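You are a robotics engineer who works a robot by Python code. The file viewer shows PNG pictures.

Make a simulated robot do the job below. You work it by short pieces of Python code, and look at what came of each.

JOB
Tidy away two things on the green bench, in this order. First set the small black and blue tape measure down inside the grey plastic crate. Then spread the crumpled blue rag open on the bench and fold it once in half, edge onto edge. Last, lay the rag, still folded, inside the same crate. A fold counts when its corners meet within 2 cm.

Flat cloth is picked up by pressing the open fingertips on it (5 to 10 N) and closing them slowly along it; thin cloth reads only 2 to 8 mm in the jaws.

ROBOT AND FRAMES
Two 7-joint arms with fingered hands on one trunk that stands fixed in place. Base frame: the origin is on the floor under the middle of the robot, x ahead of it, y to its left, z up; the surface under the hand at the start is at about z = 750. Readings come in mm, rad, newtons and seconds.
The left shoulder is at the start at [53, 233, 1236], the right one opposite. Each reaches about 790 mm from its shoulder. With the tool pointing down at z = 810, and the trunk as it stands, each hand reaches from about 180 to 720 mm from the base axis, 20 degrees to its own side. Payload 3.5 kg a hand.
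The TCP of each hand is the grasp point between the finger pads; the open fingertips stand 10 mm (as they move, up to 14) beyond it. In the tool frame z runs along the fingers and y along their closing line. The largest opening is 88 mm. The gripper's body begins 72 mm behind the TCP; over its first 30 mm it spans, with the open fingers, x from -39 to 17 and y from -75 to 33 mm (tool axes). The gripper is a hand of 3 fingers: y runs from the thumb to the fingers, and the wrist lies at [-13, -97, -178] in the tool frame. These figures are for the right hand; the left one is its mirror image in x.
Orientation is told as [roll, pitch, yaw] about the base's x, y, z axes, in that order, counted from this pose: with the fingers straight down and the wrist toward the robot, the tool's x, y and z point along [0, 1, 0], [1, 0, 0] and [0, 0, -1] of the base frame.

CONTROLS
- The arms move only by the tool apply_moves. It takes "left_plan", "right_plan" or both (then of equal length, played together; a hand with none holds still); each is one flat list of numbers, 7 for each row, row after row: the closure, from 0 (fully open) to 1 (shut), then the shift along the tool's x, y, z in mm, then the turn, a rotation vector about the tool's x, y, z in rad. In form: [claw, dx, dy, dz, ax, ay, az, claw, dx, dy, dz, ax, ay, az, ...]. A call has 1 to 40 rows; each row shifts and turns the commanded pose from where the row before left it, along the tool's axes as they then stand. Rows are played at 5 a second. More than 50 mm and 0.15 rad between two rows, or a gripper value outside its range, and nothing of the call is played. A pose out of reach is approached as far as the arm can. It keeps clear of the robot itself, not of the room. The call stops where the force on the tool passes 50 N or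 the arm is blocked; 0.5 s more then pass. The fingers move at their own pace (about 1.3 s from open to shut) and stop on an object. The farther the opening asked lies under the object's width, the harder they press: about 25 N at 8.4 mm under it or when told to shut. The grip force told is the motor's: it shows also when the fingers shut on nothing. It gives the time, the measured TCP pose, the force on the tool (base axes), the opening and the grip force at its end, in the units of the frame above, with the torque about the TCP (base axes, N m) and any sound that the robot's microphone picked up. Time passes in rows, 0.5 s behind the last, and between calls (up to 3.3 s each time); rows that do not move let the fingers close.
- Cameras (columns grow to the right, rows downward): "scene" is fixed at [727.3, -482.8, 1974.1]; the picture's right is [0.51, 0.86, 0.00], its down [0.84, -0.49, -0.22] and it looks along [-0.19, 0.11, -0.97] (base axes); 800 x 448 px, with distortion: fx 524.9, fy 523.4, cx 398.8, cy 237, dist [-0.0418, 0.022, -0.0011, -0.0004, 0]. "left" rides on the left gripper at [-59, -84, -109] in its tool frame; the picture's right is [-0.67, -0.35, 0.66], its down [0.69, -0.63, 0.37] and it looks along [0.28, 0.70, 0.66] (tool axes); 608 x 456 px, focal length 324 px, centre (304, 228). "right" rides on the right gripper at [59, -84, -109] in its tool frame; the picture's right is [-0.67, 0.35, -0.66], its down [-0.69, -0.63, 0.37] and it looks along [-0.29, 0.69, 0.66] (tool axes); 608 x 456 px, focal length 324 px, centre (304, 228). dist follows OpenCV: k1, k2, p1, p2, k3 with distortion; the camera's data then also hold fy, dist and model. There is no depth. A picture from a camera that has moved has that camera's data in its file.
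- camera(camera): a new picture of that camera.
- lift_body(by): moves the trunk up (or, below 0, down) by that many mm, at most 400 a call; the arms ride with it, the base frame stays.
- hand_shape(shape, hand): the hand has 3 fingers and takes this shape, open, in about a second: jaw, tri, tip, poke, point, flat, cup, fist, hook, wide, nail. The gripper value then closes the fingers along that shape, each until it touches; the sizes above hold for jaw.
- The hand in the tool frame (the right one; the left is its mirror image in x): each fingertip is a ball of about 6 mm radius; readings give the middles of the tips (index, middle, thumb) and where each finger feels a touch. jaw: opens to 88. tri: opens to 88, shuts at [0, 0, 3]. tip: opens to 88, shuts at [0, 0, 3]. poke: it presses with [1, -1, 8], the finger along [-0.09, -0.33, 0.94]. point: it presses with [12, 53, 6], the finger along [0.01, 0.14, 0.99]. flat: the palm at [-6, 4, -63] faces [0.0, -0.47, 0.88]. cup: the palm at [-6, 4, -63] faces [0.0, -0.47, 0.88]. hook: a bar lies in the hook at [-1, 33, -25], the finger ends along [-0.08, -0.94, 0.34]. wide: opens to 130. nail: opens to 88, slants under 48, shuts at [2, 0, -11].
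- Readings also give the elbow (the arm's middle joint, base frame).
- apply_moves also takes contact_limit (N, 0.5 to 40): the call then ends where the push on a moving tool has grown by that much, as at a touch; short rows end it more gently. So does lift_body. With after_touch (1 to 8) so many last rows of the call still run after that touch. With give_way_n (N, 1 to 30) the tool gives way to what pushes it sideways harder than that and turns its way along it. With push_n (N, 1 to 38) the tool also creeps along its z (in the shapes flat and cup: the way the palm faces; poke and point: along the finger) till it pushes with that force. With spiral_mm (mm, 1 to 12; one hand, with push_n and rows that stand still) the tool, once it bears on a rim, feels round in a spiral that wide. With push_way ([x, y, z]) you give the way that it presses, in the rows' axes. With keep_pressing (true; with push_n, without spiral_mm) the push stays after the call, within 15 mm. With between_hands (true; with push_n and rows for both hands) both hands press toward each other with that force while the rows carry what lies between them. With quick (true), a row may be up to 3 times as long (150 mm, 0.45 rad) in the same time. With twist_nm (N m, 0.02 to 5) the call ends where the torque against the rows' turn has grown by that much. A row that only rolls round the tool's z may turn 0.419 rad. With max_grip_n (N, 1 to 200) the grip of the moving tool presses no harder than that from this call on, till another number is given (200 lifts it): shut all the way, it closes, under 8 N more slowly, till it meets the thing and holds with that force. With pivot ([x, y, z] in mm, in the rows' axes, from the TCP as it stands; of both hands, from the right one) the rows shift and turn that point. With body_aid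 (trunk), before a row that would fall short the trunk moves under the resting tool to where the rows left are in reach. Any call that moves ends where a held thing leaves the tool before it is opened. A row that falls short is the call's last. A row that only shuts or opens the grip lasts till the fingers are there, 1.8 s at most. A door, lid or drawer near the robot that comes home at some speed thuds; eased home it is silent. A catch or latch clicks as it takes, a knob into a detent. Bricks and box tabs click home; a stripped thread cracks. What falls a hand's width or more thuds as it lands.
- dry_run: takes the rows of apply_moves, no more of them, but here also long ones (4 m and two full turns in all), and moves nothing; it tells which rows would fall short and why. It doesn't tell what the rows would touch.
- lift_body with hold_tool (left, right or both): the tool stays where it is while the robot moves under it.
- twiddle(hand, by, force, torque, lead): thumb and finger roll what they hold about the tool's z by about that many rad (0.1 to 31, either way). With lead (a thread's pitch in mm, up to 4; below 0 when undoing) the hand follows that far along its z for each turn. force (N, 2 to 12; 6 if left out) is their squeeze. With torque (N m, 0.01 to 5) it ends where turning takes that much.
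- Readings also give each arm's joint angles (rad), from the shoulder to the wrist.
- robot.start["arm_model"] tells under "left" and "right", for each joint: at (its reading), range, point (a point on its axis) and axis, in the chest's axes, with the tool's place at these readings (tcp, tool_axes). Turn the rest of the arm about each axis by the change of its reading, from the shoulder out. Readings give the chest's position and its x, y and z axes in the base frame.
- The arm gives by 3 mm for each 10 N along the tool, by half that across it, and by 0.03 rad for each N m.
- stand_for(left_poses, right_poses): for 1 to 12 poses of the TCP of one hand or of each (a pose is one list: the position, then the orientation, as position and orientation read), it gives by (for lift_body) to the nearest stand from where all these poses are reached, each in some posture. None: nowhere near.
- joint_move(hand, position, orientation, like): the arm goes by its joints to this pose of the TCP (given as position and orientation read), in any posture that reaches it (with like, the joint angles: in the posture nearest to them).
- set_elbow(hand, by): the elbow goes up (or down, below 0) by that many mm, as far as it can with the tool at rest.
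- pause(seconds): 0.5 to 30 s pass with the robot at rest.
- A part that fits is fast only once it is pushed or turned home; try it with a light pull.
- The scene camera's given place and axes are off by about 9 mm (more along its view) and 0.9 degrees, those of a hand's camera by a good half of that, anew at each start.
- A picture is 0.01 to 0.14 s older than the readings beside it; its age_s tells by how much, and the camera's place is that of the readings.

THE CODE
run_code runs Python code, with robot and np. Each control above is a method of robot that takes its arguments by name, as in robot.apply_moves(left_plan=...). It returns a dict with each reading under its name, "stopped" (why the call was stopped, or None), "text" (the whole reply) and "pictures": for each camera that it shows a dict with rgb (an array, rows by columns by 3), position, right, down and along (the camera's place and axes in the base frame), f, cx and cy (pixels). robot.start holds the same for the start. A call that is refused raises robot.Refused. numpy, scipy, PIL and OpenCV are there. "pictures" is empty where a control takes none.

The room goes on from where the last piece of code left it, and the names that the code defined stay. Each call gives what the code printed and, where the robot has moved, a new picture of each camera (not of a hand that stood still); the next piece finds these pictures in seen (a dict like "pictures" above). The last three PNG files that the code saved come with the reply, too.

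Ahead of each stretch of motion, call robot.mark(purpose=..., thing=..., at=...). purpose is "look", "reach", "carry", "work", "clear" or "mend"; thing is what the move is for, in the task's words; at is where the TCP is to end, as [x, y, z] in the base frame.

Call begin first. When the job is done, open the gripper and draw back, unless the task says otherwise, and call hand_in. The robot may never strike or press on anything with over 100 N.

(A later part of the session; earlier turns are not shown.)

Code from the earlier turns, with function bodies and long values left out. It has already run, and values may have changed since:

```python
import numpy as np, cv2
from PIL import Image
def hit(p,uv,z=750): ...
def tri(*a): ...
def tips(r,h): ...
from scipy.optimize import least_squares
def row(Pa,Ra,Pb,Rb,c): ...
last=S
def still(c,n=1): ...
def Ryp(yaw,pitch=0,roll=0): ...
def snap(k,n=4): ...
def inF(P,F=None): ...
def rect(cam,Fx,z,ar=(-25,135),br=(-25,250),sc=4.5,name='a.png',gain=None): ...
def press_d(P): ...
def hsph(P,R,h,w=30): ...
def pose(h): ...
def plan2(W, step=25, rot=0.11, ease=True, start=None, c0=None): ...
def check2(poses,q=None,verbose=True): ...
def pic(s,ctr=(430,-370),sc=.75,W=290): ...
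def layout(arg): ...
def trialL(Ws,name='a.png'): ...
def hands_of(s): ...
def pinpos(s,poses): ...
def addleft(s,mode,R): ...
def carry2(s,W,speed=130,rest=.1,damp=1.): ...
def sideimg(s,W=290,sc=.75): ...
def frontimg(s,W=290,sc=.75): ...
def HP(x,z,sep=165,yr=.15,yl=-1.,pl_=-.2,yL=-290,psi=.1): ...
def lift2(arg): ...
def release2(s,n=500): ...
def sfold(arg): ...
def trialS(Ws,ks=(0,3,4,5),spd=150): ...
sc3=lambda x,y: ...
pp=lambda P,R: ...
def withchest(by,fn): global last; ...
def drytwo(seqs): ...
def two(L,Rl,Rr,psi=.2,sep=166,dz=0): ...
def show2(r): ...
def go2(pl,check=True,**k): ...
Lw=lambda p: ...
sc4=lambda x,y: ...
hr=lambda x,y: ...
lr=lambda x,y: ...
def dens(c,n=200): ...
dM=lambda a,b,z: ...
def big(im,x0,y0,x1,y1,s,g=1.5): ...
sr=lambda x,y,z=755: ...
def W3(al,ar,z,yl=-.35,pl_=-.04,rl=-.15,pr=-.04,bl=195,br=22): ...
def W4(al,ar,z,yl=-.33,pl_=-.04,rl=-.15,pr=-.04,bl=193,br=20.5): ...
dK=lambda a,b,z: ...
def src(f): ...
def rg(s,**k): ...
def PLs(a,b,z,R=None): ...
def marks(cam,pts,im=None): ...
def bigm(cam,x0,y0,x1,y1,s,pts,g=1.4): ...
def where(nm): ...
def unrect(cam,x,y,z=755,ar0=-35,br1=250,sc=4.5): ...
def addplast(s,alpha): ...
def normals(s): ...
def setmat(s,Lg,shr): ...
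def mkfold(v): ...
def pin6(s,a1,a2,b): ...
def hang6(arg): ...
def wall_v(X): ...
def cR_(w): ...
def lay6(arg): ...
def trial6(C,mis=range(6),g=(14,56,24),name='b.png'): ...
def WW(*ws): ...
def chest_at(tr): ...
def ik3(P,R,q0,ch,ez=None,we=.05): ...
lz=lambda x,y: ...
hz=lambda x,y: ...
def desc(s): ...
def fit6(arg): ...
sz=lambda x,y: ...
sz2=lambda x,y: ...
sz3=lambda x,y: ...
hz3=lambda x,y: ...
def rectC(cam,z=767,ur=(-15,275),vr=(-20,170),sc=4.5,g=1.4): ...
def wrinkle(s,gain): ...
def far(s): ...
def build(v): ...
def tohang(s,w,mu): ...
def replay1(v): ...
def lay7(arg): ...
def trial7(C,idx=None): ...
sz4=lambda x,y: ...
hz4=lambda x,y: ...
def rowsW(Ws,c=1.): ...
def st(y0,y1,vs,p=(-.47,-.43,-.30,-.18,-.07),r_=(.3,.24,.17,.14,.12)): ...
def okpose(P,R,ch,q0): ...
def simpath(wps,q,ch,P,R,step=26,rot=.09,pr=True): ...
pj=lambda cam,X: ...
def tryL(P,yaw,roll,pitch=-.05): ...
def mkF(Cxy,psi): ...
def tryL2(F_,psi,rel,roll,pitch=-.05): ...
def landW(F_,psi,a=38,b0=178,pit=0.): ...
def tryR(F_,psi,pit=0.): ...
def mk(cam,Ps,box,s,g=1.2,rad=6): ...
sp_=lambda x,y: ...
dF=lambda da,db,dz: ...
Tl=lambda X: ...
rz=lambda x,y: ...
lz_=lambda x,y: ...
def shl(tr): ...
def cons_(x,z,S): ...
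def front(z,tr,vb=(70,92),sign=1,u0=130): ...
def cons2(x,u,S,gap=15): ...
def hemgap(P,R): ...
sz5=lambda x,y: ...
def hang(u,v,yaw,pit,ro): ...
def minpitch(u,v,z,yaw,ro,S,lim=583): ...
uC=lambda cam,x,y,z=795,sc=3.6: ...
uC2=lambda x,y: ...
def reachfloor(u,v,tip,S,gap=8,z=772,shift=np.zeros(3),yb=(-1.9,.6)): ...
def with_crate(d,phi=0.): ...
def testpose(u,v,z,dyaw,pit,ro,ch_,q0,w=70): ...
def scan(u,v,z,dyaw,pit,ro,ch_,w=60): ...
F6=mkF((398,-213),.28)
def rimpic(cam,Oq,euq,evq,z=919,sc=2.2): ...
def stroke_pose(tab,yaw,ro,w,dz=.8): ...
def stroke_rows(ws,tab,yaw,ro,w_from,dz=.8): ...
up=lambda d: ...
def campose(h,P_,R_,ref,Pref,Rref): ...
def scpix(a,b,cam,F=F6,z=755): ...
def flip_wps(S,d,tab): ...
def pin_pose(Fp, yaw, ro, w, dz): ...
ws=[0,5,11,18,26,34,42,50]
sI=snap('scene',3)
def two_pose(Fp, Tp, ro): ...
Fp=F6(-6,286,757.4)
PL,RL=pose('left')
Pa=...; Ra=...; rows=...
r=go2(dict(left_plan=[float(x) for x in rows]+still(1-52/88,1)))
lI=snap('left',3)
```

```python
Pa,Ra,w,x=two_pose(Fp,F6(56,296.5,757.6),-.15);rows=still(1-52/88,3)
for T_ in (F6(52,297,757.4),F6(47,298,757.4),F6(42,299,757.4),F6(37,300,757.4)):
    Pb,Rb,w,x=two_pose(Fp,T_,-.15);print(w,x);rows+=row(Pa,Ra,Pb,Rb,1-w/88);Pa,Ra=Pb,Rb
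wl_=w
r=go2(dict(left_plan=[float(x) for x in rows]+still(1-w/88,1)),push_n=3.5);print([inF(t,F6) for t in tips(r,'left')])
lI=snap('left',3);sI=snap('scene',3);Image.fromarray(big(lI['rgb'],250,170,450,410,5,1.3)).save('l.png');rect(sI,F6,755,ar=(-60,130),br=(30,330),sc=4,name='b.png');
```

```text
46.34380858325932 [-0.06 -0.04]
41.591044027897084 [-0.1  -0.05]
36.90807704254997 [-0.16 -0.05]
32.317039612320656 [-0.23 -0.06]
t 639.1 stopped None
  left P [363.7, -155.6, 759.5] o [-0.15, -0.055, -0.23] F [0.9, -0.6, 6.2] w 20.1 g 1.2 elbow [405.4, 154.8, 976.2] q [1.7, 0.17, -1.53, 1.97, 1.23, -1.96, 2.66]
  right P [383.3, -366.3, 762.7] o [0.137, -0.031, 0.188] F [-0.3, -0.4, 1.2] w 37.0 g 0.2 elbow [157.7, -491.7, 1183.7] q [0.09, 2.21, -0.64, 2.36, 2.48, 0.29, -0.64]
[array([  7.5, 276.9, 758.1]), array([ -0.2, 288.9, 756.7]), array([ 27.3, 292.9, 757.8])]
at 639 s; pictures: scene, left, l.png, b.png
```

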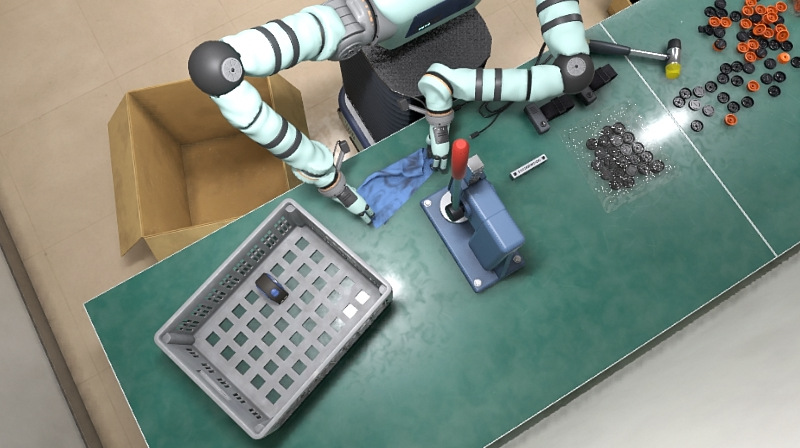

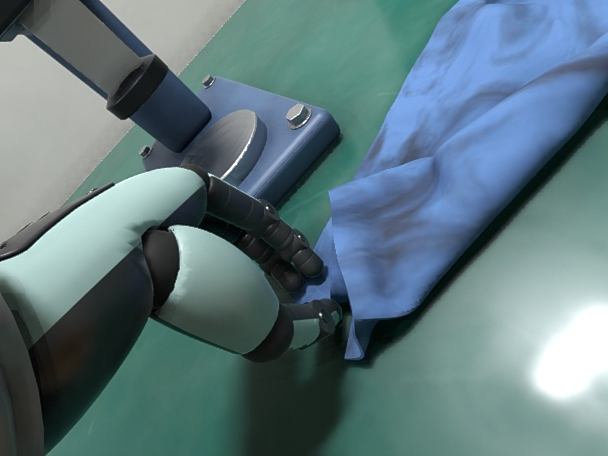

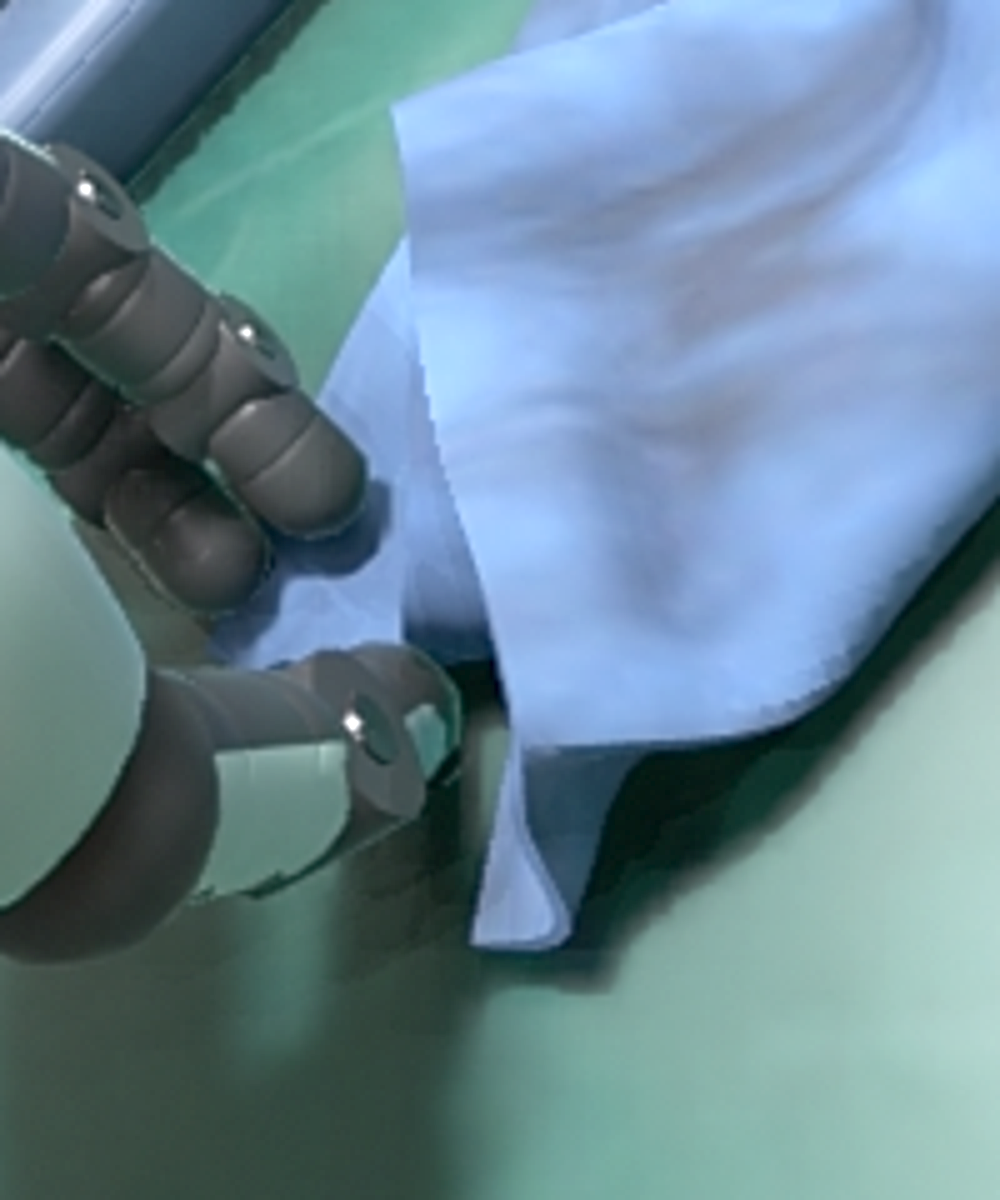

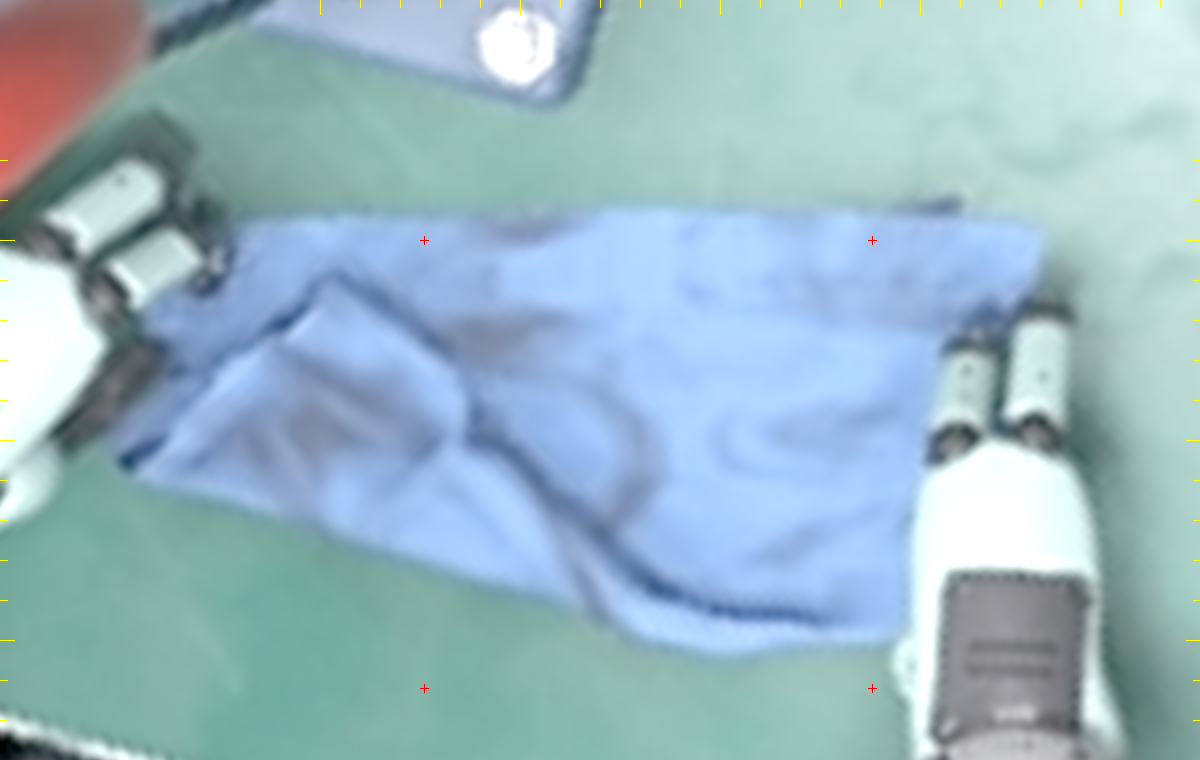

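```python
src(press_d);src(hsph)
for a,b,pit in ((-7,285,None),(-1,266,None),(-10,272,None)):
    Pb,Rb,pit,tt=pin_pose(F6(a,b,758),-.08,-.15,5,4)
    S_=hsph(Pb,Rb,'left',5);dd=[round(press_d(p)-r_) for p,r_ in S_];print(a,b,round(pit,2),dd,tt)
print([round(press_d(p)-r_) for p,r_ in hsph(np.array([388.1,-160.1,760.1]),Ryp(-.121,.224,-.152),'left',0)])
```

```text
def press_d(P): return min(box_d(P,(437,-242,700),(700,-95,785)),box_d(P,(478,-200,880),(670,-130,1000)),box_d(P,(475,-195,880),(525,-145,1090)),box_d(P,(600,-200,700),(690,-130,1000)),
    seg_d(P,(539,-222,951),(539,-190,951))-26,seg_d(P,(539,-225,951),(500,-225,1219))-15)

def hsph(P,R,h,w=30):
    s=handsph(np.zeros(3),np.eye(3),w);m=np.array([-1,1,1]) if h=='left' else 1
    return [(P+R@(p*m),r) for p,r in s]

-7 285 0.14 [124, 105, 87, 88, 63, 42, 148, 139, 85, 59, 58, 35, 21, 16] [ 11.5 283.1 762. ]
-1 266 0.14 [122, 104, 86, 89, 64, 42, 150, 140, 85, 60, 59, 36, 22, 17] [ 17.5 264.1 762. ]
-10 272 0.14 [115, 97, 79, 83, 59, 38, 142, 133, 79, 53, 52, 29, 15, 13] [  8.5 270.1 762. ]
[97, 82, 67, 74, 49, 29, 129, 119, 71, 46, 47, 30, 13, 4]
at 639 s; pictures: none, as the robot has not moved
```

```python
PL,RL=pose('left');c5=1-5/88
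Pb,Rb,pit,tt=pin_pose(F6(2,268,758),-.07,-.15,5,4)
p1=plan2([dict(left=(PL+[0,0,6],RL,1-20/88)),dict(left=(Pb+F6(-6,8,0)-F6(0,0,0)+[0,0,7],Rb,c5)),dict(left=(Pb+[0,0,5],Rb,c5))],step=7,rot=.06,c0=dict(left=1-20/88))
p2=plan2([dict(left=(Pb-[0,0,5],Rb,c5))],step=2.5,ease=False,start=dict(left=(Pb+[0,0,5],Rb)))
r=go2(p1)
r=go2(p2,contact_limit=2);print([inF(t,F6) for t in tips(r,'left')])
lI=snap('left',3);sI=snap('scene',3);Image.fromarray(big(lI['rgb'],250,170,450,410,5,1.3)).save('l.png');rect(sI,F6,755,ar=(-60,130),br=(30,330),sc=4,name='b.png');
```

```text
t 641.2 stopped None
  left P [375.9, -179.3, 767.9] o [-0.149, 0.138, -0.067] F [-0.5, 0.2, 0.5] w 4.1 g 2.9 elbow [401.3, 136.5, 979.7] q [1.72, 0.1, -1.42, 1.76, 1.46, -1.93, 2.64]
  right P [383.4, -366.2, 762.7] o [0.137, -0.031, 0.188] F [-0.7, 0.5, 0.2] w 36.6 g 0.1 elbow [157.7, -491.7, 1183.7] q [0.09, 2.21, -0.64, 2.36, 2.48, 0.29, -0.64]
t 642.9 stopped stopped in row 4 (left hand): the force on the tool changed by as much as was asked; the commanded pose now lies on the row's line, as far along as the tool got
  left P [373.0, -178.4, 761.8] o [-0.149, 0.138, -0.067] F [-0.8, 0.2, -0.4] w 4.5 g 0.4 elbow [396.6, 137.0, 976.5] q [1.71, 0.1, -1.43, 1.76, 1.44, -1.92, 2.64]
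  right P [383.7, -366.2, 763.1] o [0.137, -0.031, 0.188] F [0.9, 0.4, -0.2] w 36.8 g 0.2 elbow [157.7, -491.7, 1183.7] q [0.09, 2.22, -0.64, 2.36, 2.48, 0.29, -0.64]
[array([  9.8, 256.9, 759. ]), array([  6.8, 270.5, 755.6]), array([ 20.6, 266.2, 761.5])]
at 643 s; pictures: scene, left, l.png, b.png
```

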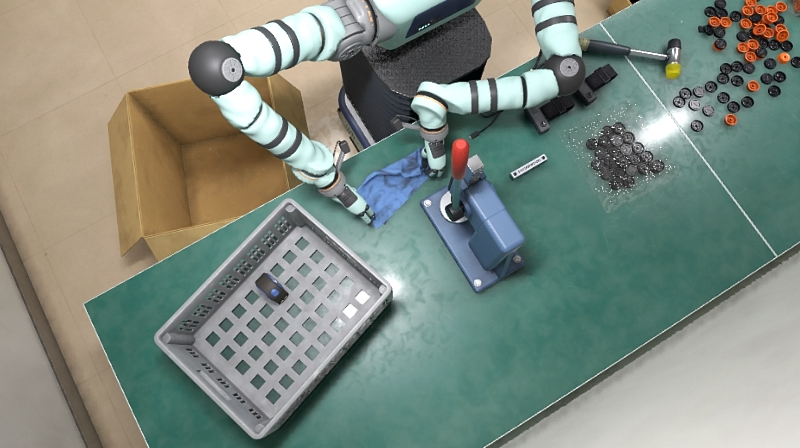

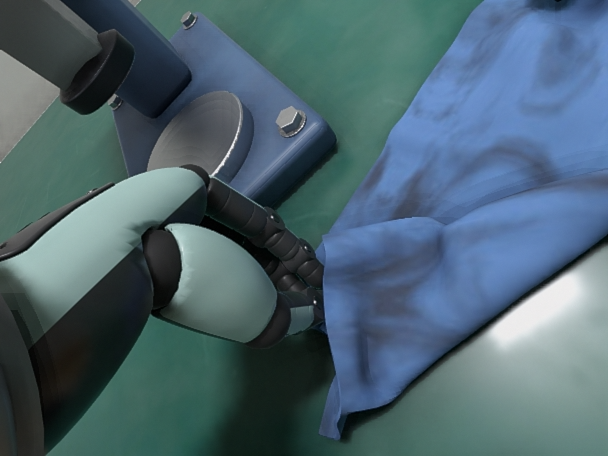

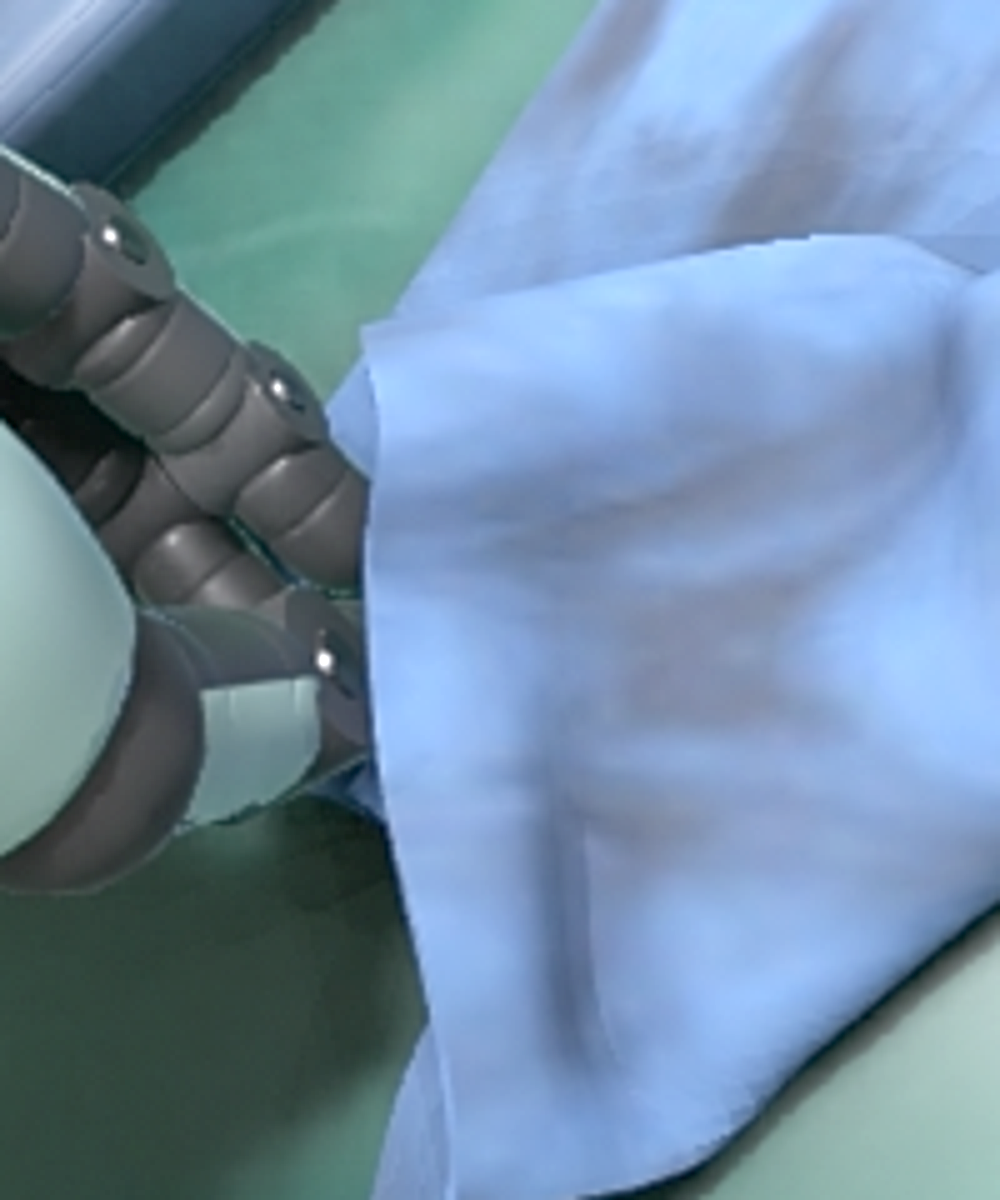

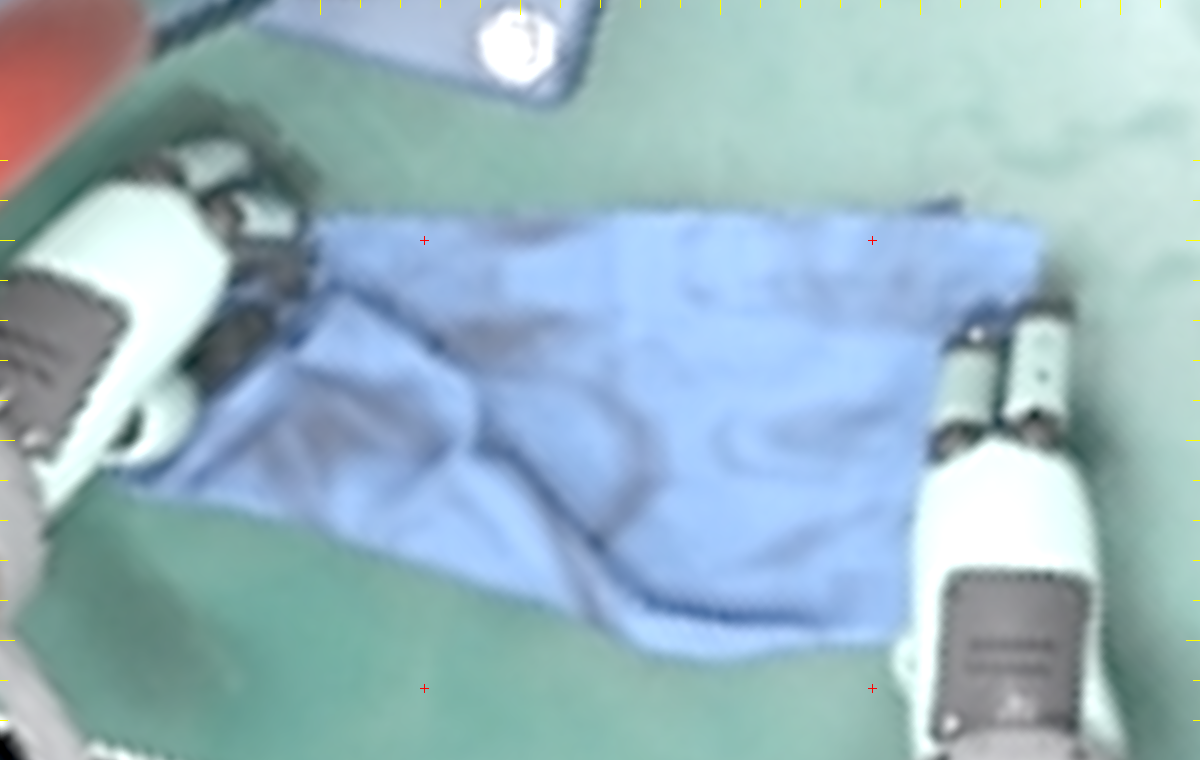

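```python
PL,RL=pose('left');Pa,Ra=PL,RL;rows=[]
ws=[5,11,18,26,34,42,50,58,66,74,81,88]
for i,w in enumerate(ws):
    f=i/(len(ws)-1)
    Pb,Rb,pit,tt=pin_pose(F6(3-9*f,268-3*f,757.3),-.07,-.15,w,min(4+w*.2,11))
    wn=ws[min(i+1,len(ws)-1)]
    rows+=row(Pa,Ra,Pb,Rb,1-wn/88);Pa,Ra=Pb,Rb
print(tt,round(pit,2))
r=go2(dict(left_plan=[float(x) for x in rows]+still(0.,1)));print([inF(t,F6) for t in tips(r,'left')])
sI=snap('scene',3);lI=snap('left',3)
Image.fromarray(big(lI['rgb'],230,120,590,456,3,1.2)).save('l.png');rect(sI,F6,755,ar=(-40,150),br=(30,330),sc=4,name='b.png');
```

```text
[ 90.8 289.8 768.3] 0.09
t 645.7 stopped None
  left P [344.0, -178.1, 767.3] o [-0.147, 0.091, -0.068] F [-0.2, -0.2, 0.1] w 80.9 g 0.1 elbow [397.0, 121.3, 985.5] q [1.76, 0.06, -1.47, 1.83, 1.48, -2.0, 2.81]
  right P [383.8, -366.1, 763.1] o [0.137, -0.031, 0.188] F [0.1, 0.8, 0.7] w 36.1 g 0.2 elbow [157.7, -491.7, 1183.7] q [0.09, 2.22, -0.64, 2.36, 2.48, 0.29, -0.64]
[array([ -1.5, 250.6, 760.9]), array([ -7. , 263.9, 757.7]), array([ 88.3, 288.5, 769.7])]
at 650 s; pictures: scene, left, l.png, b.png
```

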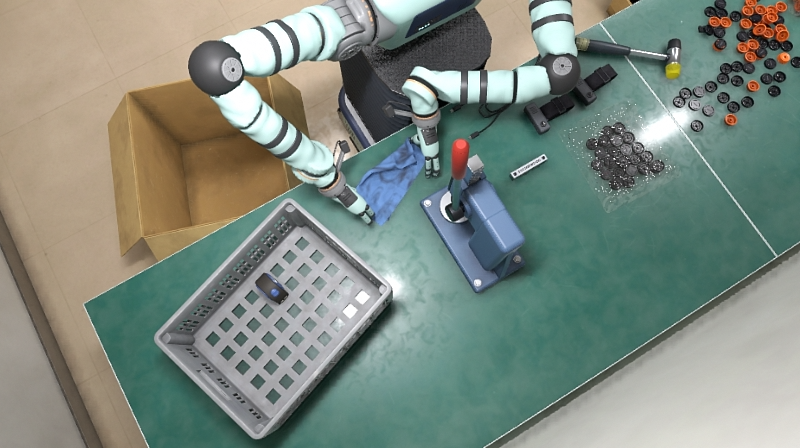

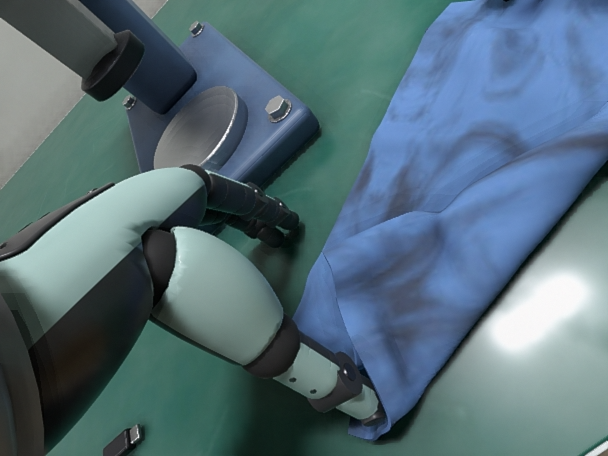

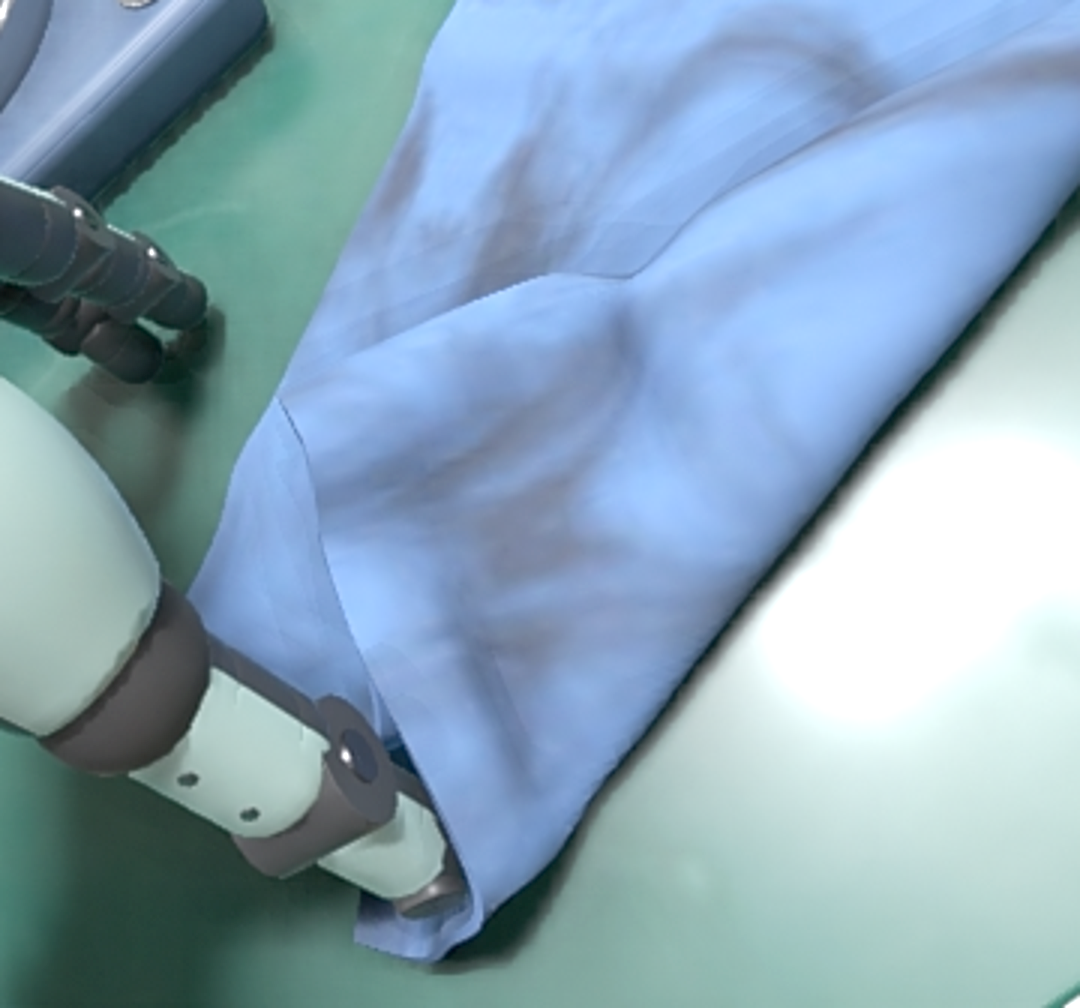

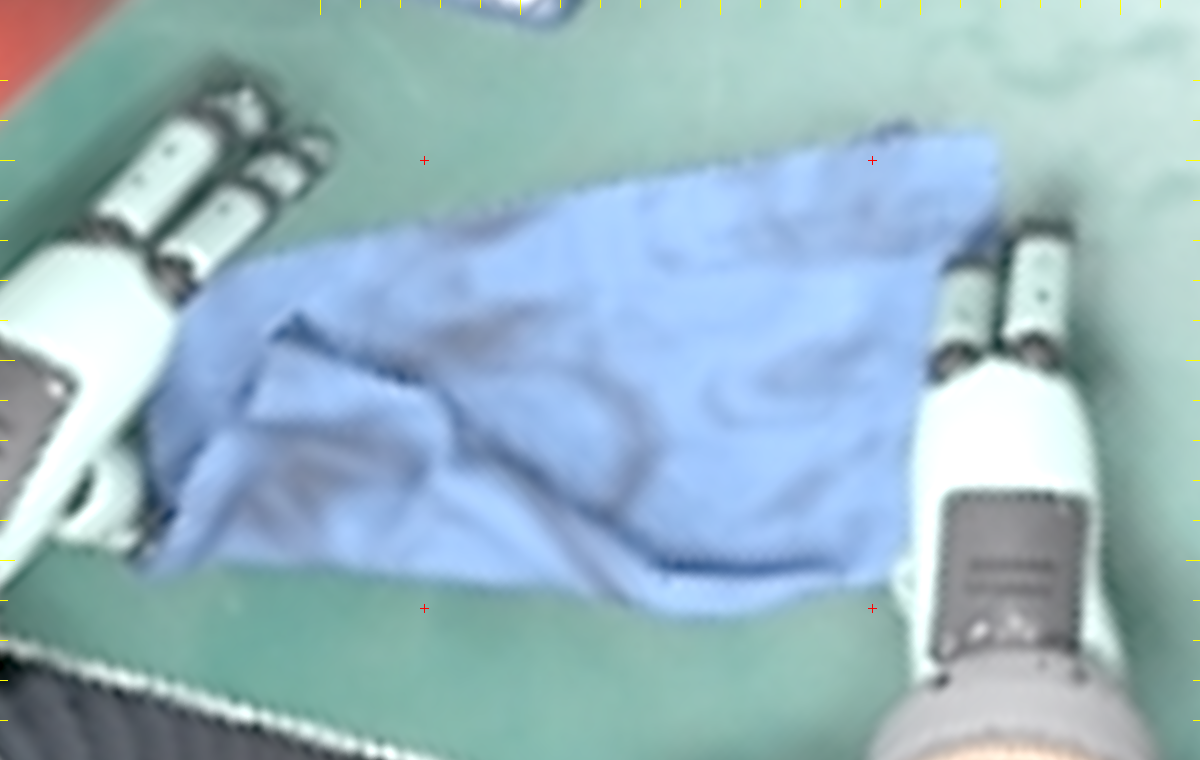

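```python
PL,RL=pose('left');lJ=lI;sJ=sI
db=F6(0,1,0)-F6(0,0,0);da=F6(1,0,0)-F6(0,0,0)
Rh=Ryp(-.3,0,-.12)
p1=plan2([dict(left=(PL-da*8+db*16+[0,0,6],RL,0.)),dict(left=(F6(38,292,812),Ryp(-.2,.04,-.14),.3)),dict(left=(F6(44,280,828),Rh,.6))],step=14,rot=.08,c0=dict(left=0.));o,qq=check2(plan2.poses,verbose=False);print(min(x[1] for x in o),min(x[3] for x in o))
r=go2(p1)
sI=snap('scene',3);lI=snap('left',3)
Image.fromarray(big(lI['rgb'],270,150,570,420,4,1.2)).save('l.png');rect(sI,F6,755,ar=(-40,150),br=(30,330),sc=4,name='b.png');rect(lI,F6,755,ar=(-40,150),br=(30,330),sc=4,name='a.png');
```

```text
43 84
t 654.2 stopped None
  left P [340.6, -172.0, 827.1] o [-0.124, -0.001, -0.303] F [-0.3, 0.0, -0.9] w 35.9 g 0.1 elbow [405.3, 136.7, 1023.0] q [1.86, 0.15, -1.38, 1.99, 1.5, -2.0, 2.63]
  right P [383.8, -366.1, 763.2] o [0.137, -0.031, 0.188] F [-0.1, 0.7, 1.5] w 35.2 g 0.1 elbow [157.7, -491.7, 1183.7] q [0.09, 2.22, -0.64, 2.36, 2.48, 0.29, -0.63]
at 654 s; pictures: scene, left, l.png, b.png, a.png
```

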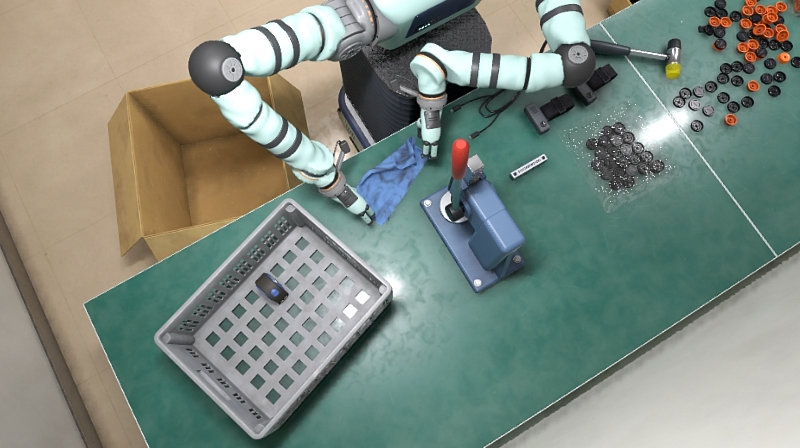

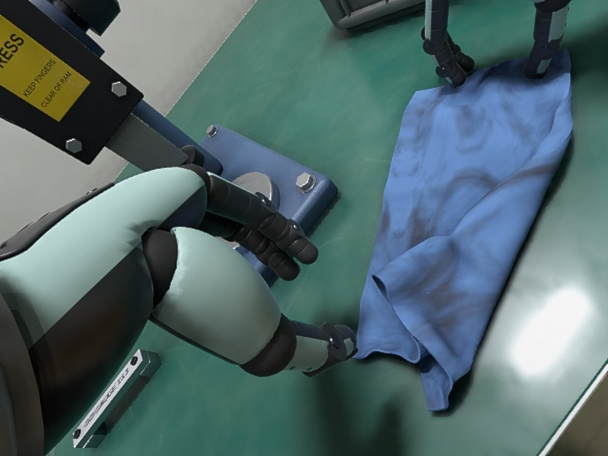

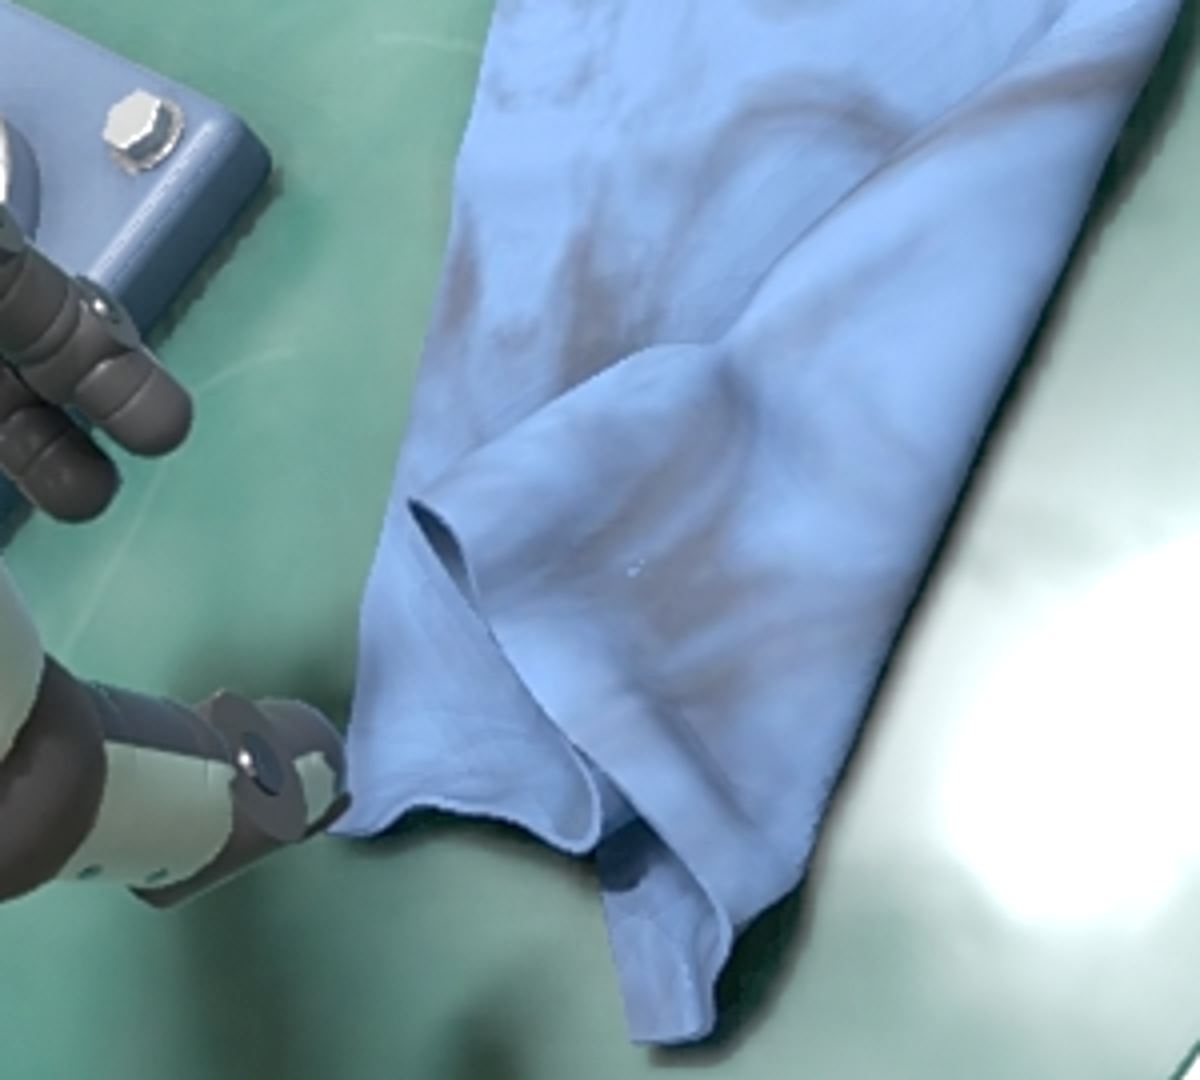

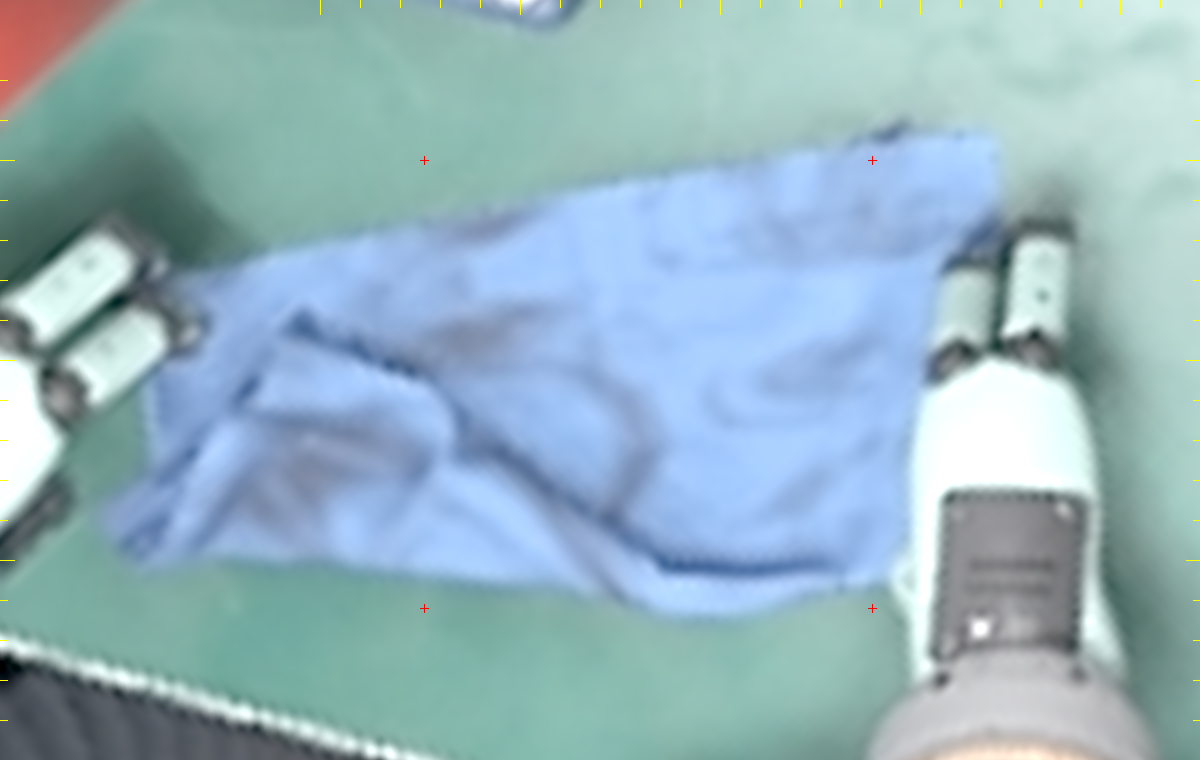

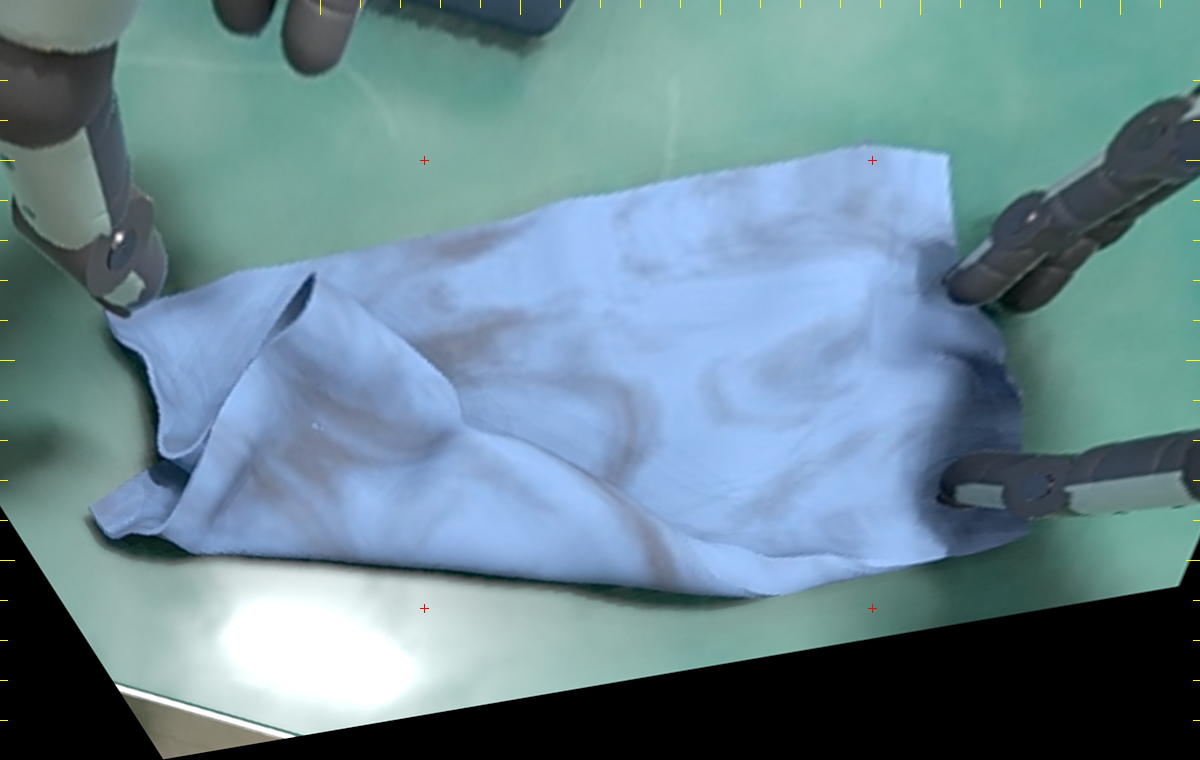

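```python
for nm,a,b in (('tip',(413,500),(280,398)),('kink',(718,345),(632,277))):
    X,e=tri((lI,(270+a[0]/4,150+a[1]/4)),(lJ,(230+b[0]/3,120+b[1]/3)));print(nm,inF(X,F6),e)
X,e=tri((lI,(270+413/4,150+500/4)),(sI,scpix(40,255,sI)));print(inF(X,F6),e)
X,e=tri((lI,(270+718/4,150+345/4)),(sI,scpix(73,216,sI)));print(inF(X,F6),e)
```

```text
tip [ 39.6 255.3 770.6] [1.0, 1.0]
kink [ 51.2 198.5 715.3] [0.0, 0.0]
[ 36.8 252.7 766.1] [1.4, 1.4]
[ 70.2 215.6 760.8] [1.9, 1.9]
at 654 s; pictures: none, as the robot has not moved
```

```python
Rh=Ryp(-.3,.08,-.06);Tt=F6(44.5,248,765.5);c26=1-27/88
p1=plan2([dict(left=(Tt+[0,0,24],Rh,c26))],step=14,rot=.08,c0=dict(left=.6))
p2=plan2([dict(left=(Tt,Rh,c26))],step=4,ease=False,start=dict(left=(Tt+[0,0,24],Rh)));o,qq=check2(plan2.poses,verbose=False);print(o[-1])
r=go2(p1)
r=go2(p2,contact_limit=3);print([inF(t,F6) for t in tips(r,'left')])
lK=snap('left',3);Image.fromarray(big(lK['rgb'],240,180,460,420,4,1.2)).save('l.png')
```

```text
(0, 42, 41, 63)
t 655.7 stopped None
  left P [349.4, -201.1, 789.3] o [-0.059, 0.08, -0.3] F [0.4, 0.2, 0.2] w 27.8 g 0.0 elbow [391.8, 111.2, 998.9] q [1.79, 0.02, -1.4, 1.75, 1.48, -1.95, 2.46]
  right P [383.7, -366.1, 763.4] o [0.138, -0.028, 0.188] F [-0.4, 0.6, 1.4] w 35.1 g 0.0 elbow [158.4, -490.7, 1184.5] q [0.09, 2.22, -0.64, 2.36, 2.48, 0.29, -0.63]
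t 657.4 stopped None
  left P [347.3, -201.3, 766.1] o [-0.059, 0.08, -0.3] F [-0.3, -0.1, -0.3] w 27.8 g 0.1 elbow [386.3, 107.6, 979.9] q [1.75, 0.01, -1.44, 1.73, 1.41, -1.91, 2.44]
  right P [383.7, -366.2, 763.0] o [0.137, -0.032, 0.188] F [0.0, -0.4, 0.2] w 37.1 g 0.0 elbow [159.1, -489.5, 1180.9] q [0.09, 2.22, -0.64, 2.36, 2.48, 0.29, -0.64]
[array([ 31.9, 233.9, 761.5]), array([ 25.4, 246.4, 760.8]), array([ 62.2, 260.6, 765.2])]
at 657 s; pictures: scene, left, l.png
```

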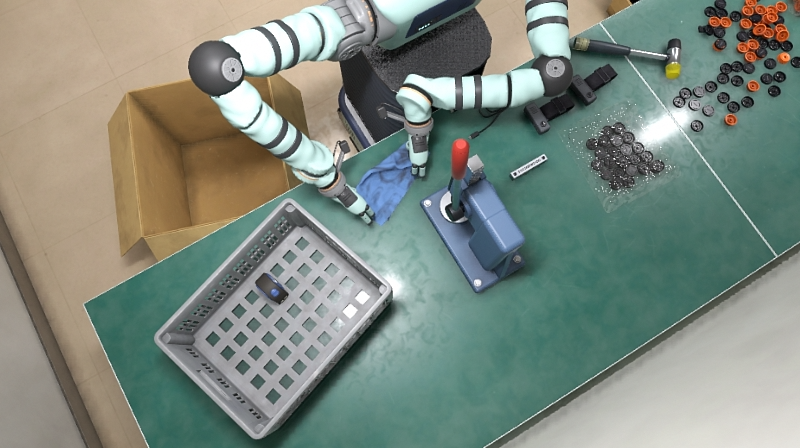

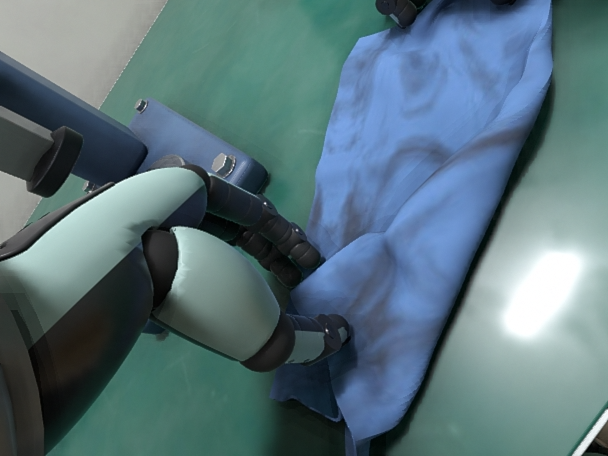

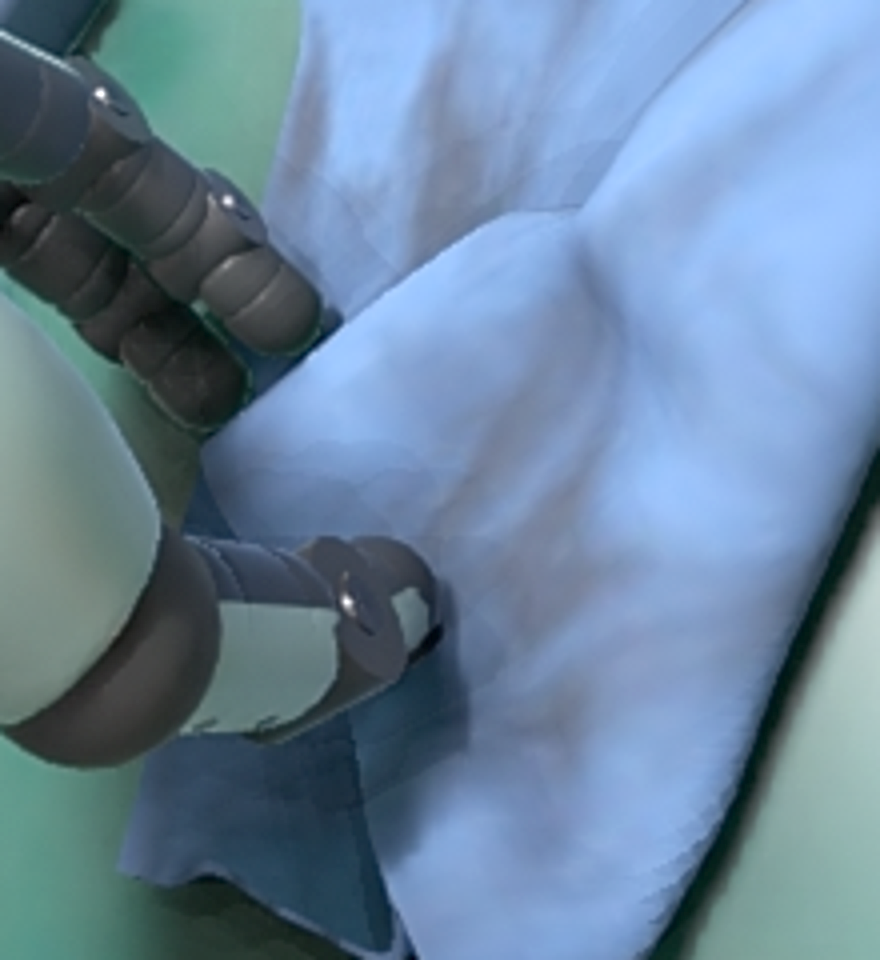

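```python
PL,RL=pose('left');R2=Ryp(-.3,.03,-.06);yv=R2[:,1]*[1,1,0]
Pa,Ra=PL,RL;rows=[]
Pb=PL+[0,0,-1.8];rows+=row(Pa,Ra,Pb,R2,c26);Pa,Ra=Pb,R2
for i,w in enumerate((23,19,15,11,7,3,0)):
    Pb=Pa-yv*.8+[0,0,0 if i<3 else .5];rows+=row(Pa,Ra,Pb,R2,1-w/88);Pa=Pb
r=go2(dict(left_plan=[float(x) for x in rows]+still(1.,2)),max_grip_n=14);print([inF(t,F6) for t in tips(r,'left')],r.get('left_touch'))
lK=snap('left',3);Image.fromarray(big(lK['rgb'],240,180,460,420,4,1.2)).save('l.png')
```

```text
t 660.5 stopped None
  left P [342.8, -198.8, 765.9] o [-0.063, 0.032, -0.301] F [0.3, 0.5, -0.2] w 8.3 g 13.8 elbow [386.1, 105.5, 985.7] q [1.76, 0.0, -1.46, 1.77, 1.38, -1.94, 2.52]
  right P [383.7, -366.1, 763.2] o [0.137, -0.032, 0.188] F [-0.4, -0.2, 1.4] w 35.5 g 0.1 elbow [159.1, -489.5, 1180.9] q [0.09, 2.22, -0.64, 2.36, 2.48, 0.29, -0.63]
[array([ 44.9, 243.7, 763.4]), array([ 38.6, 256.6, 763.3]), array([ 52.7, 254. , 766.4])] None
at 660 s; pictures: scene, left, l.png
```

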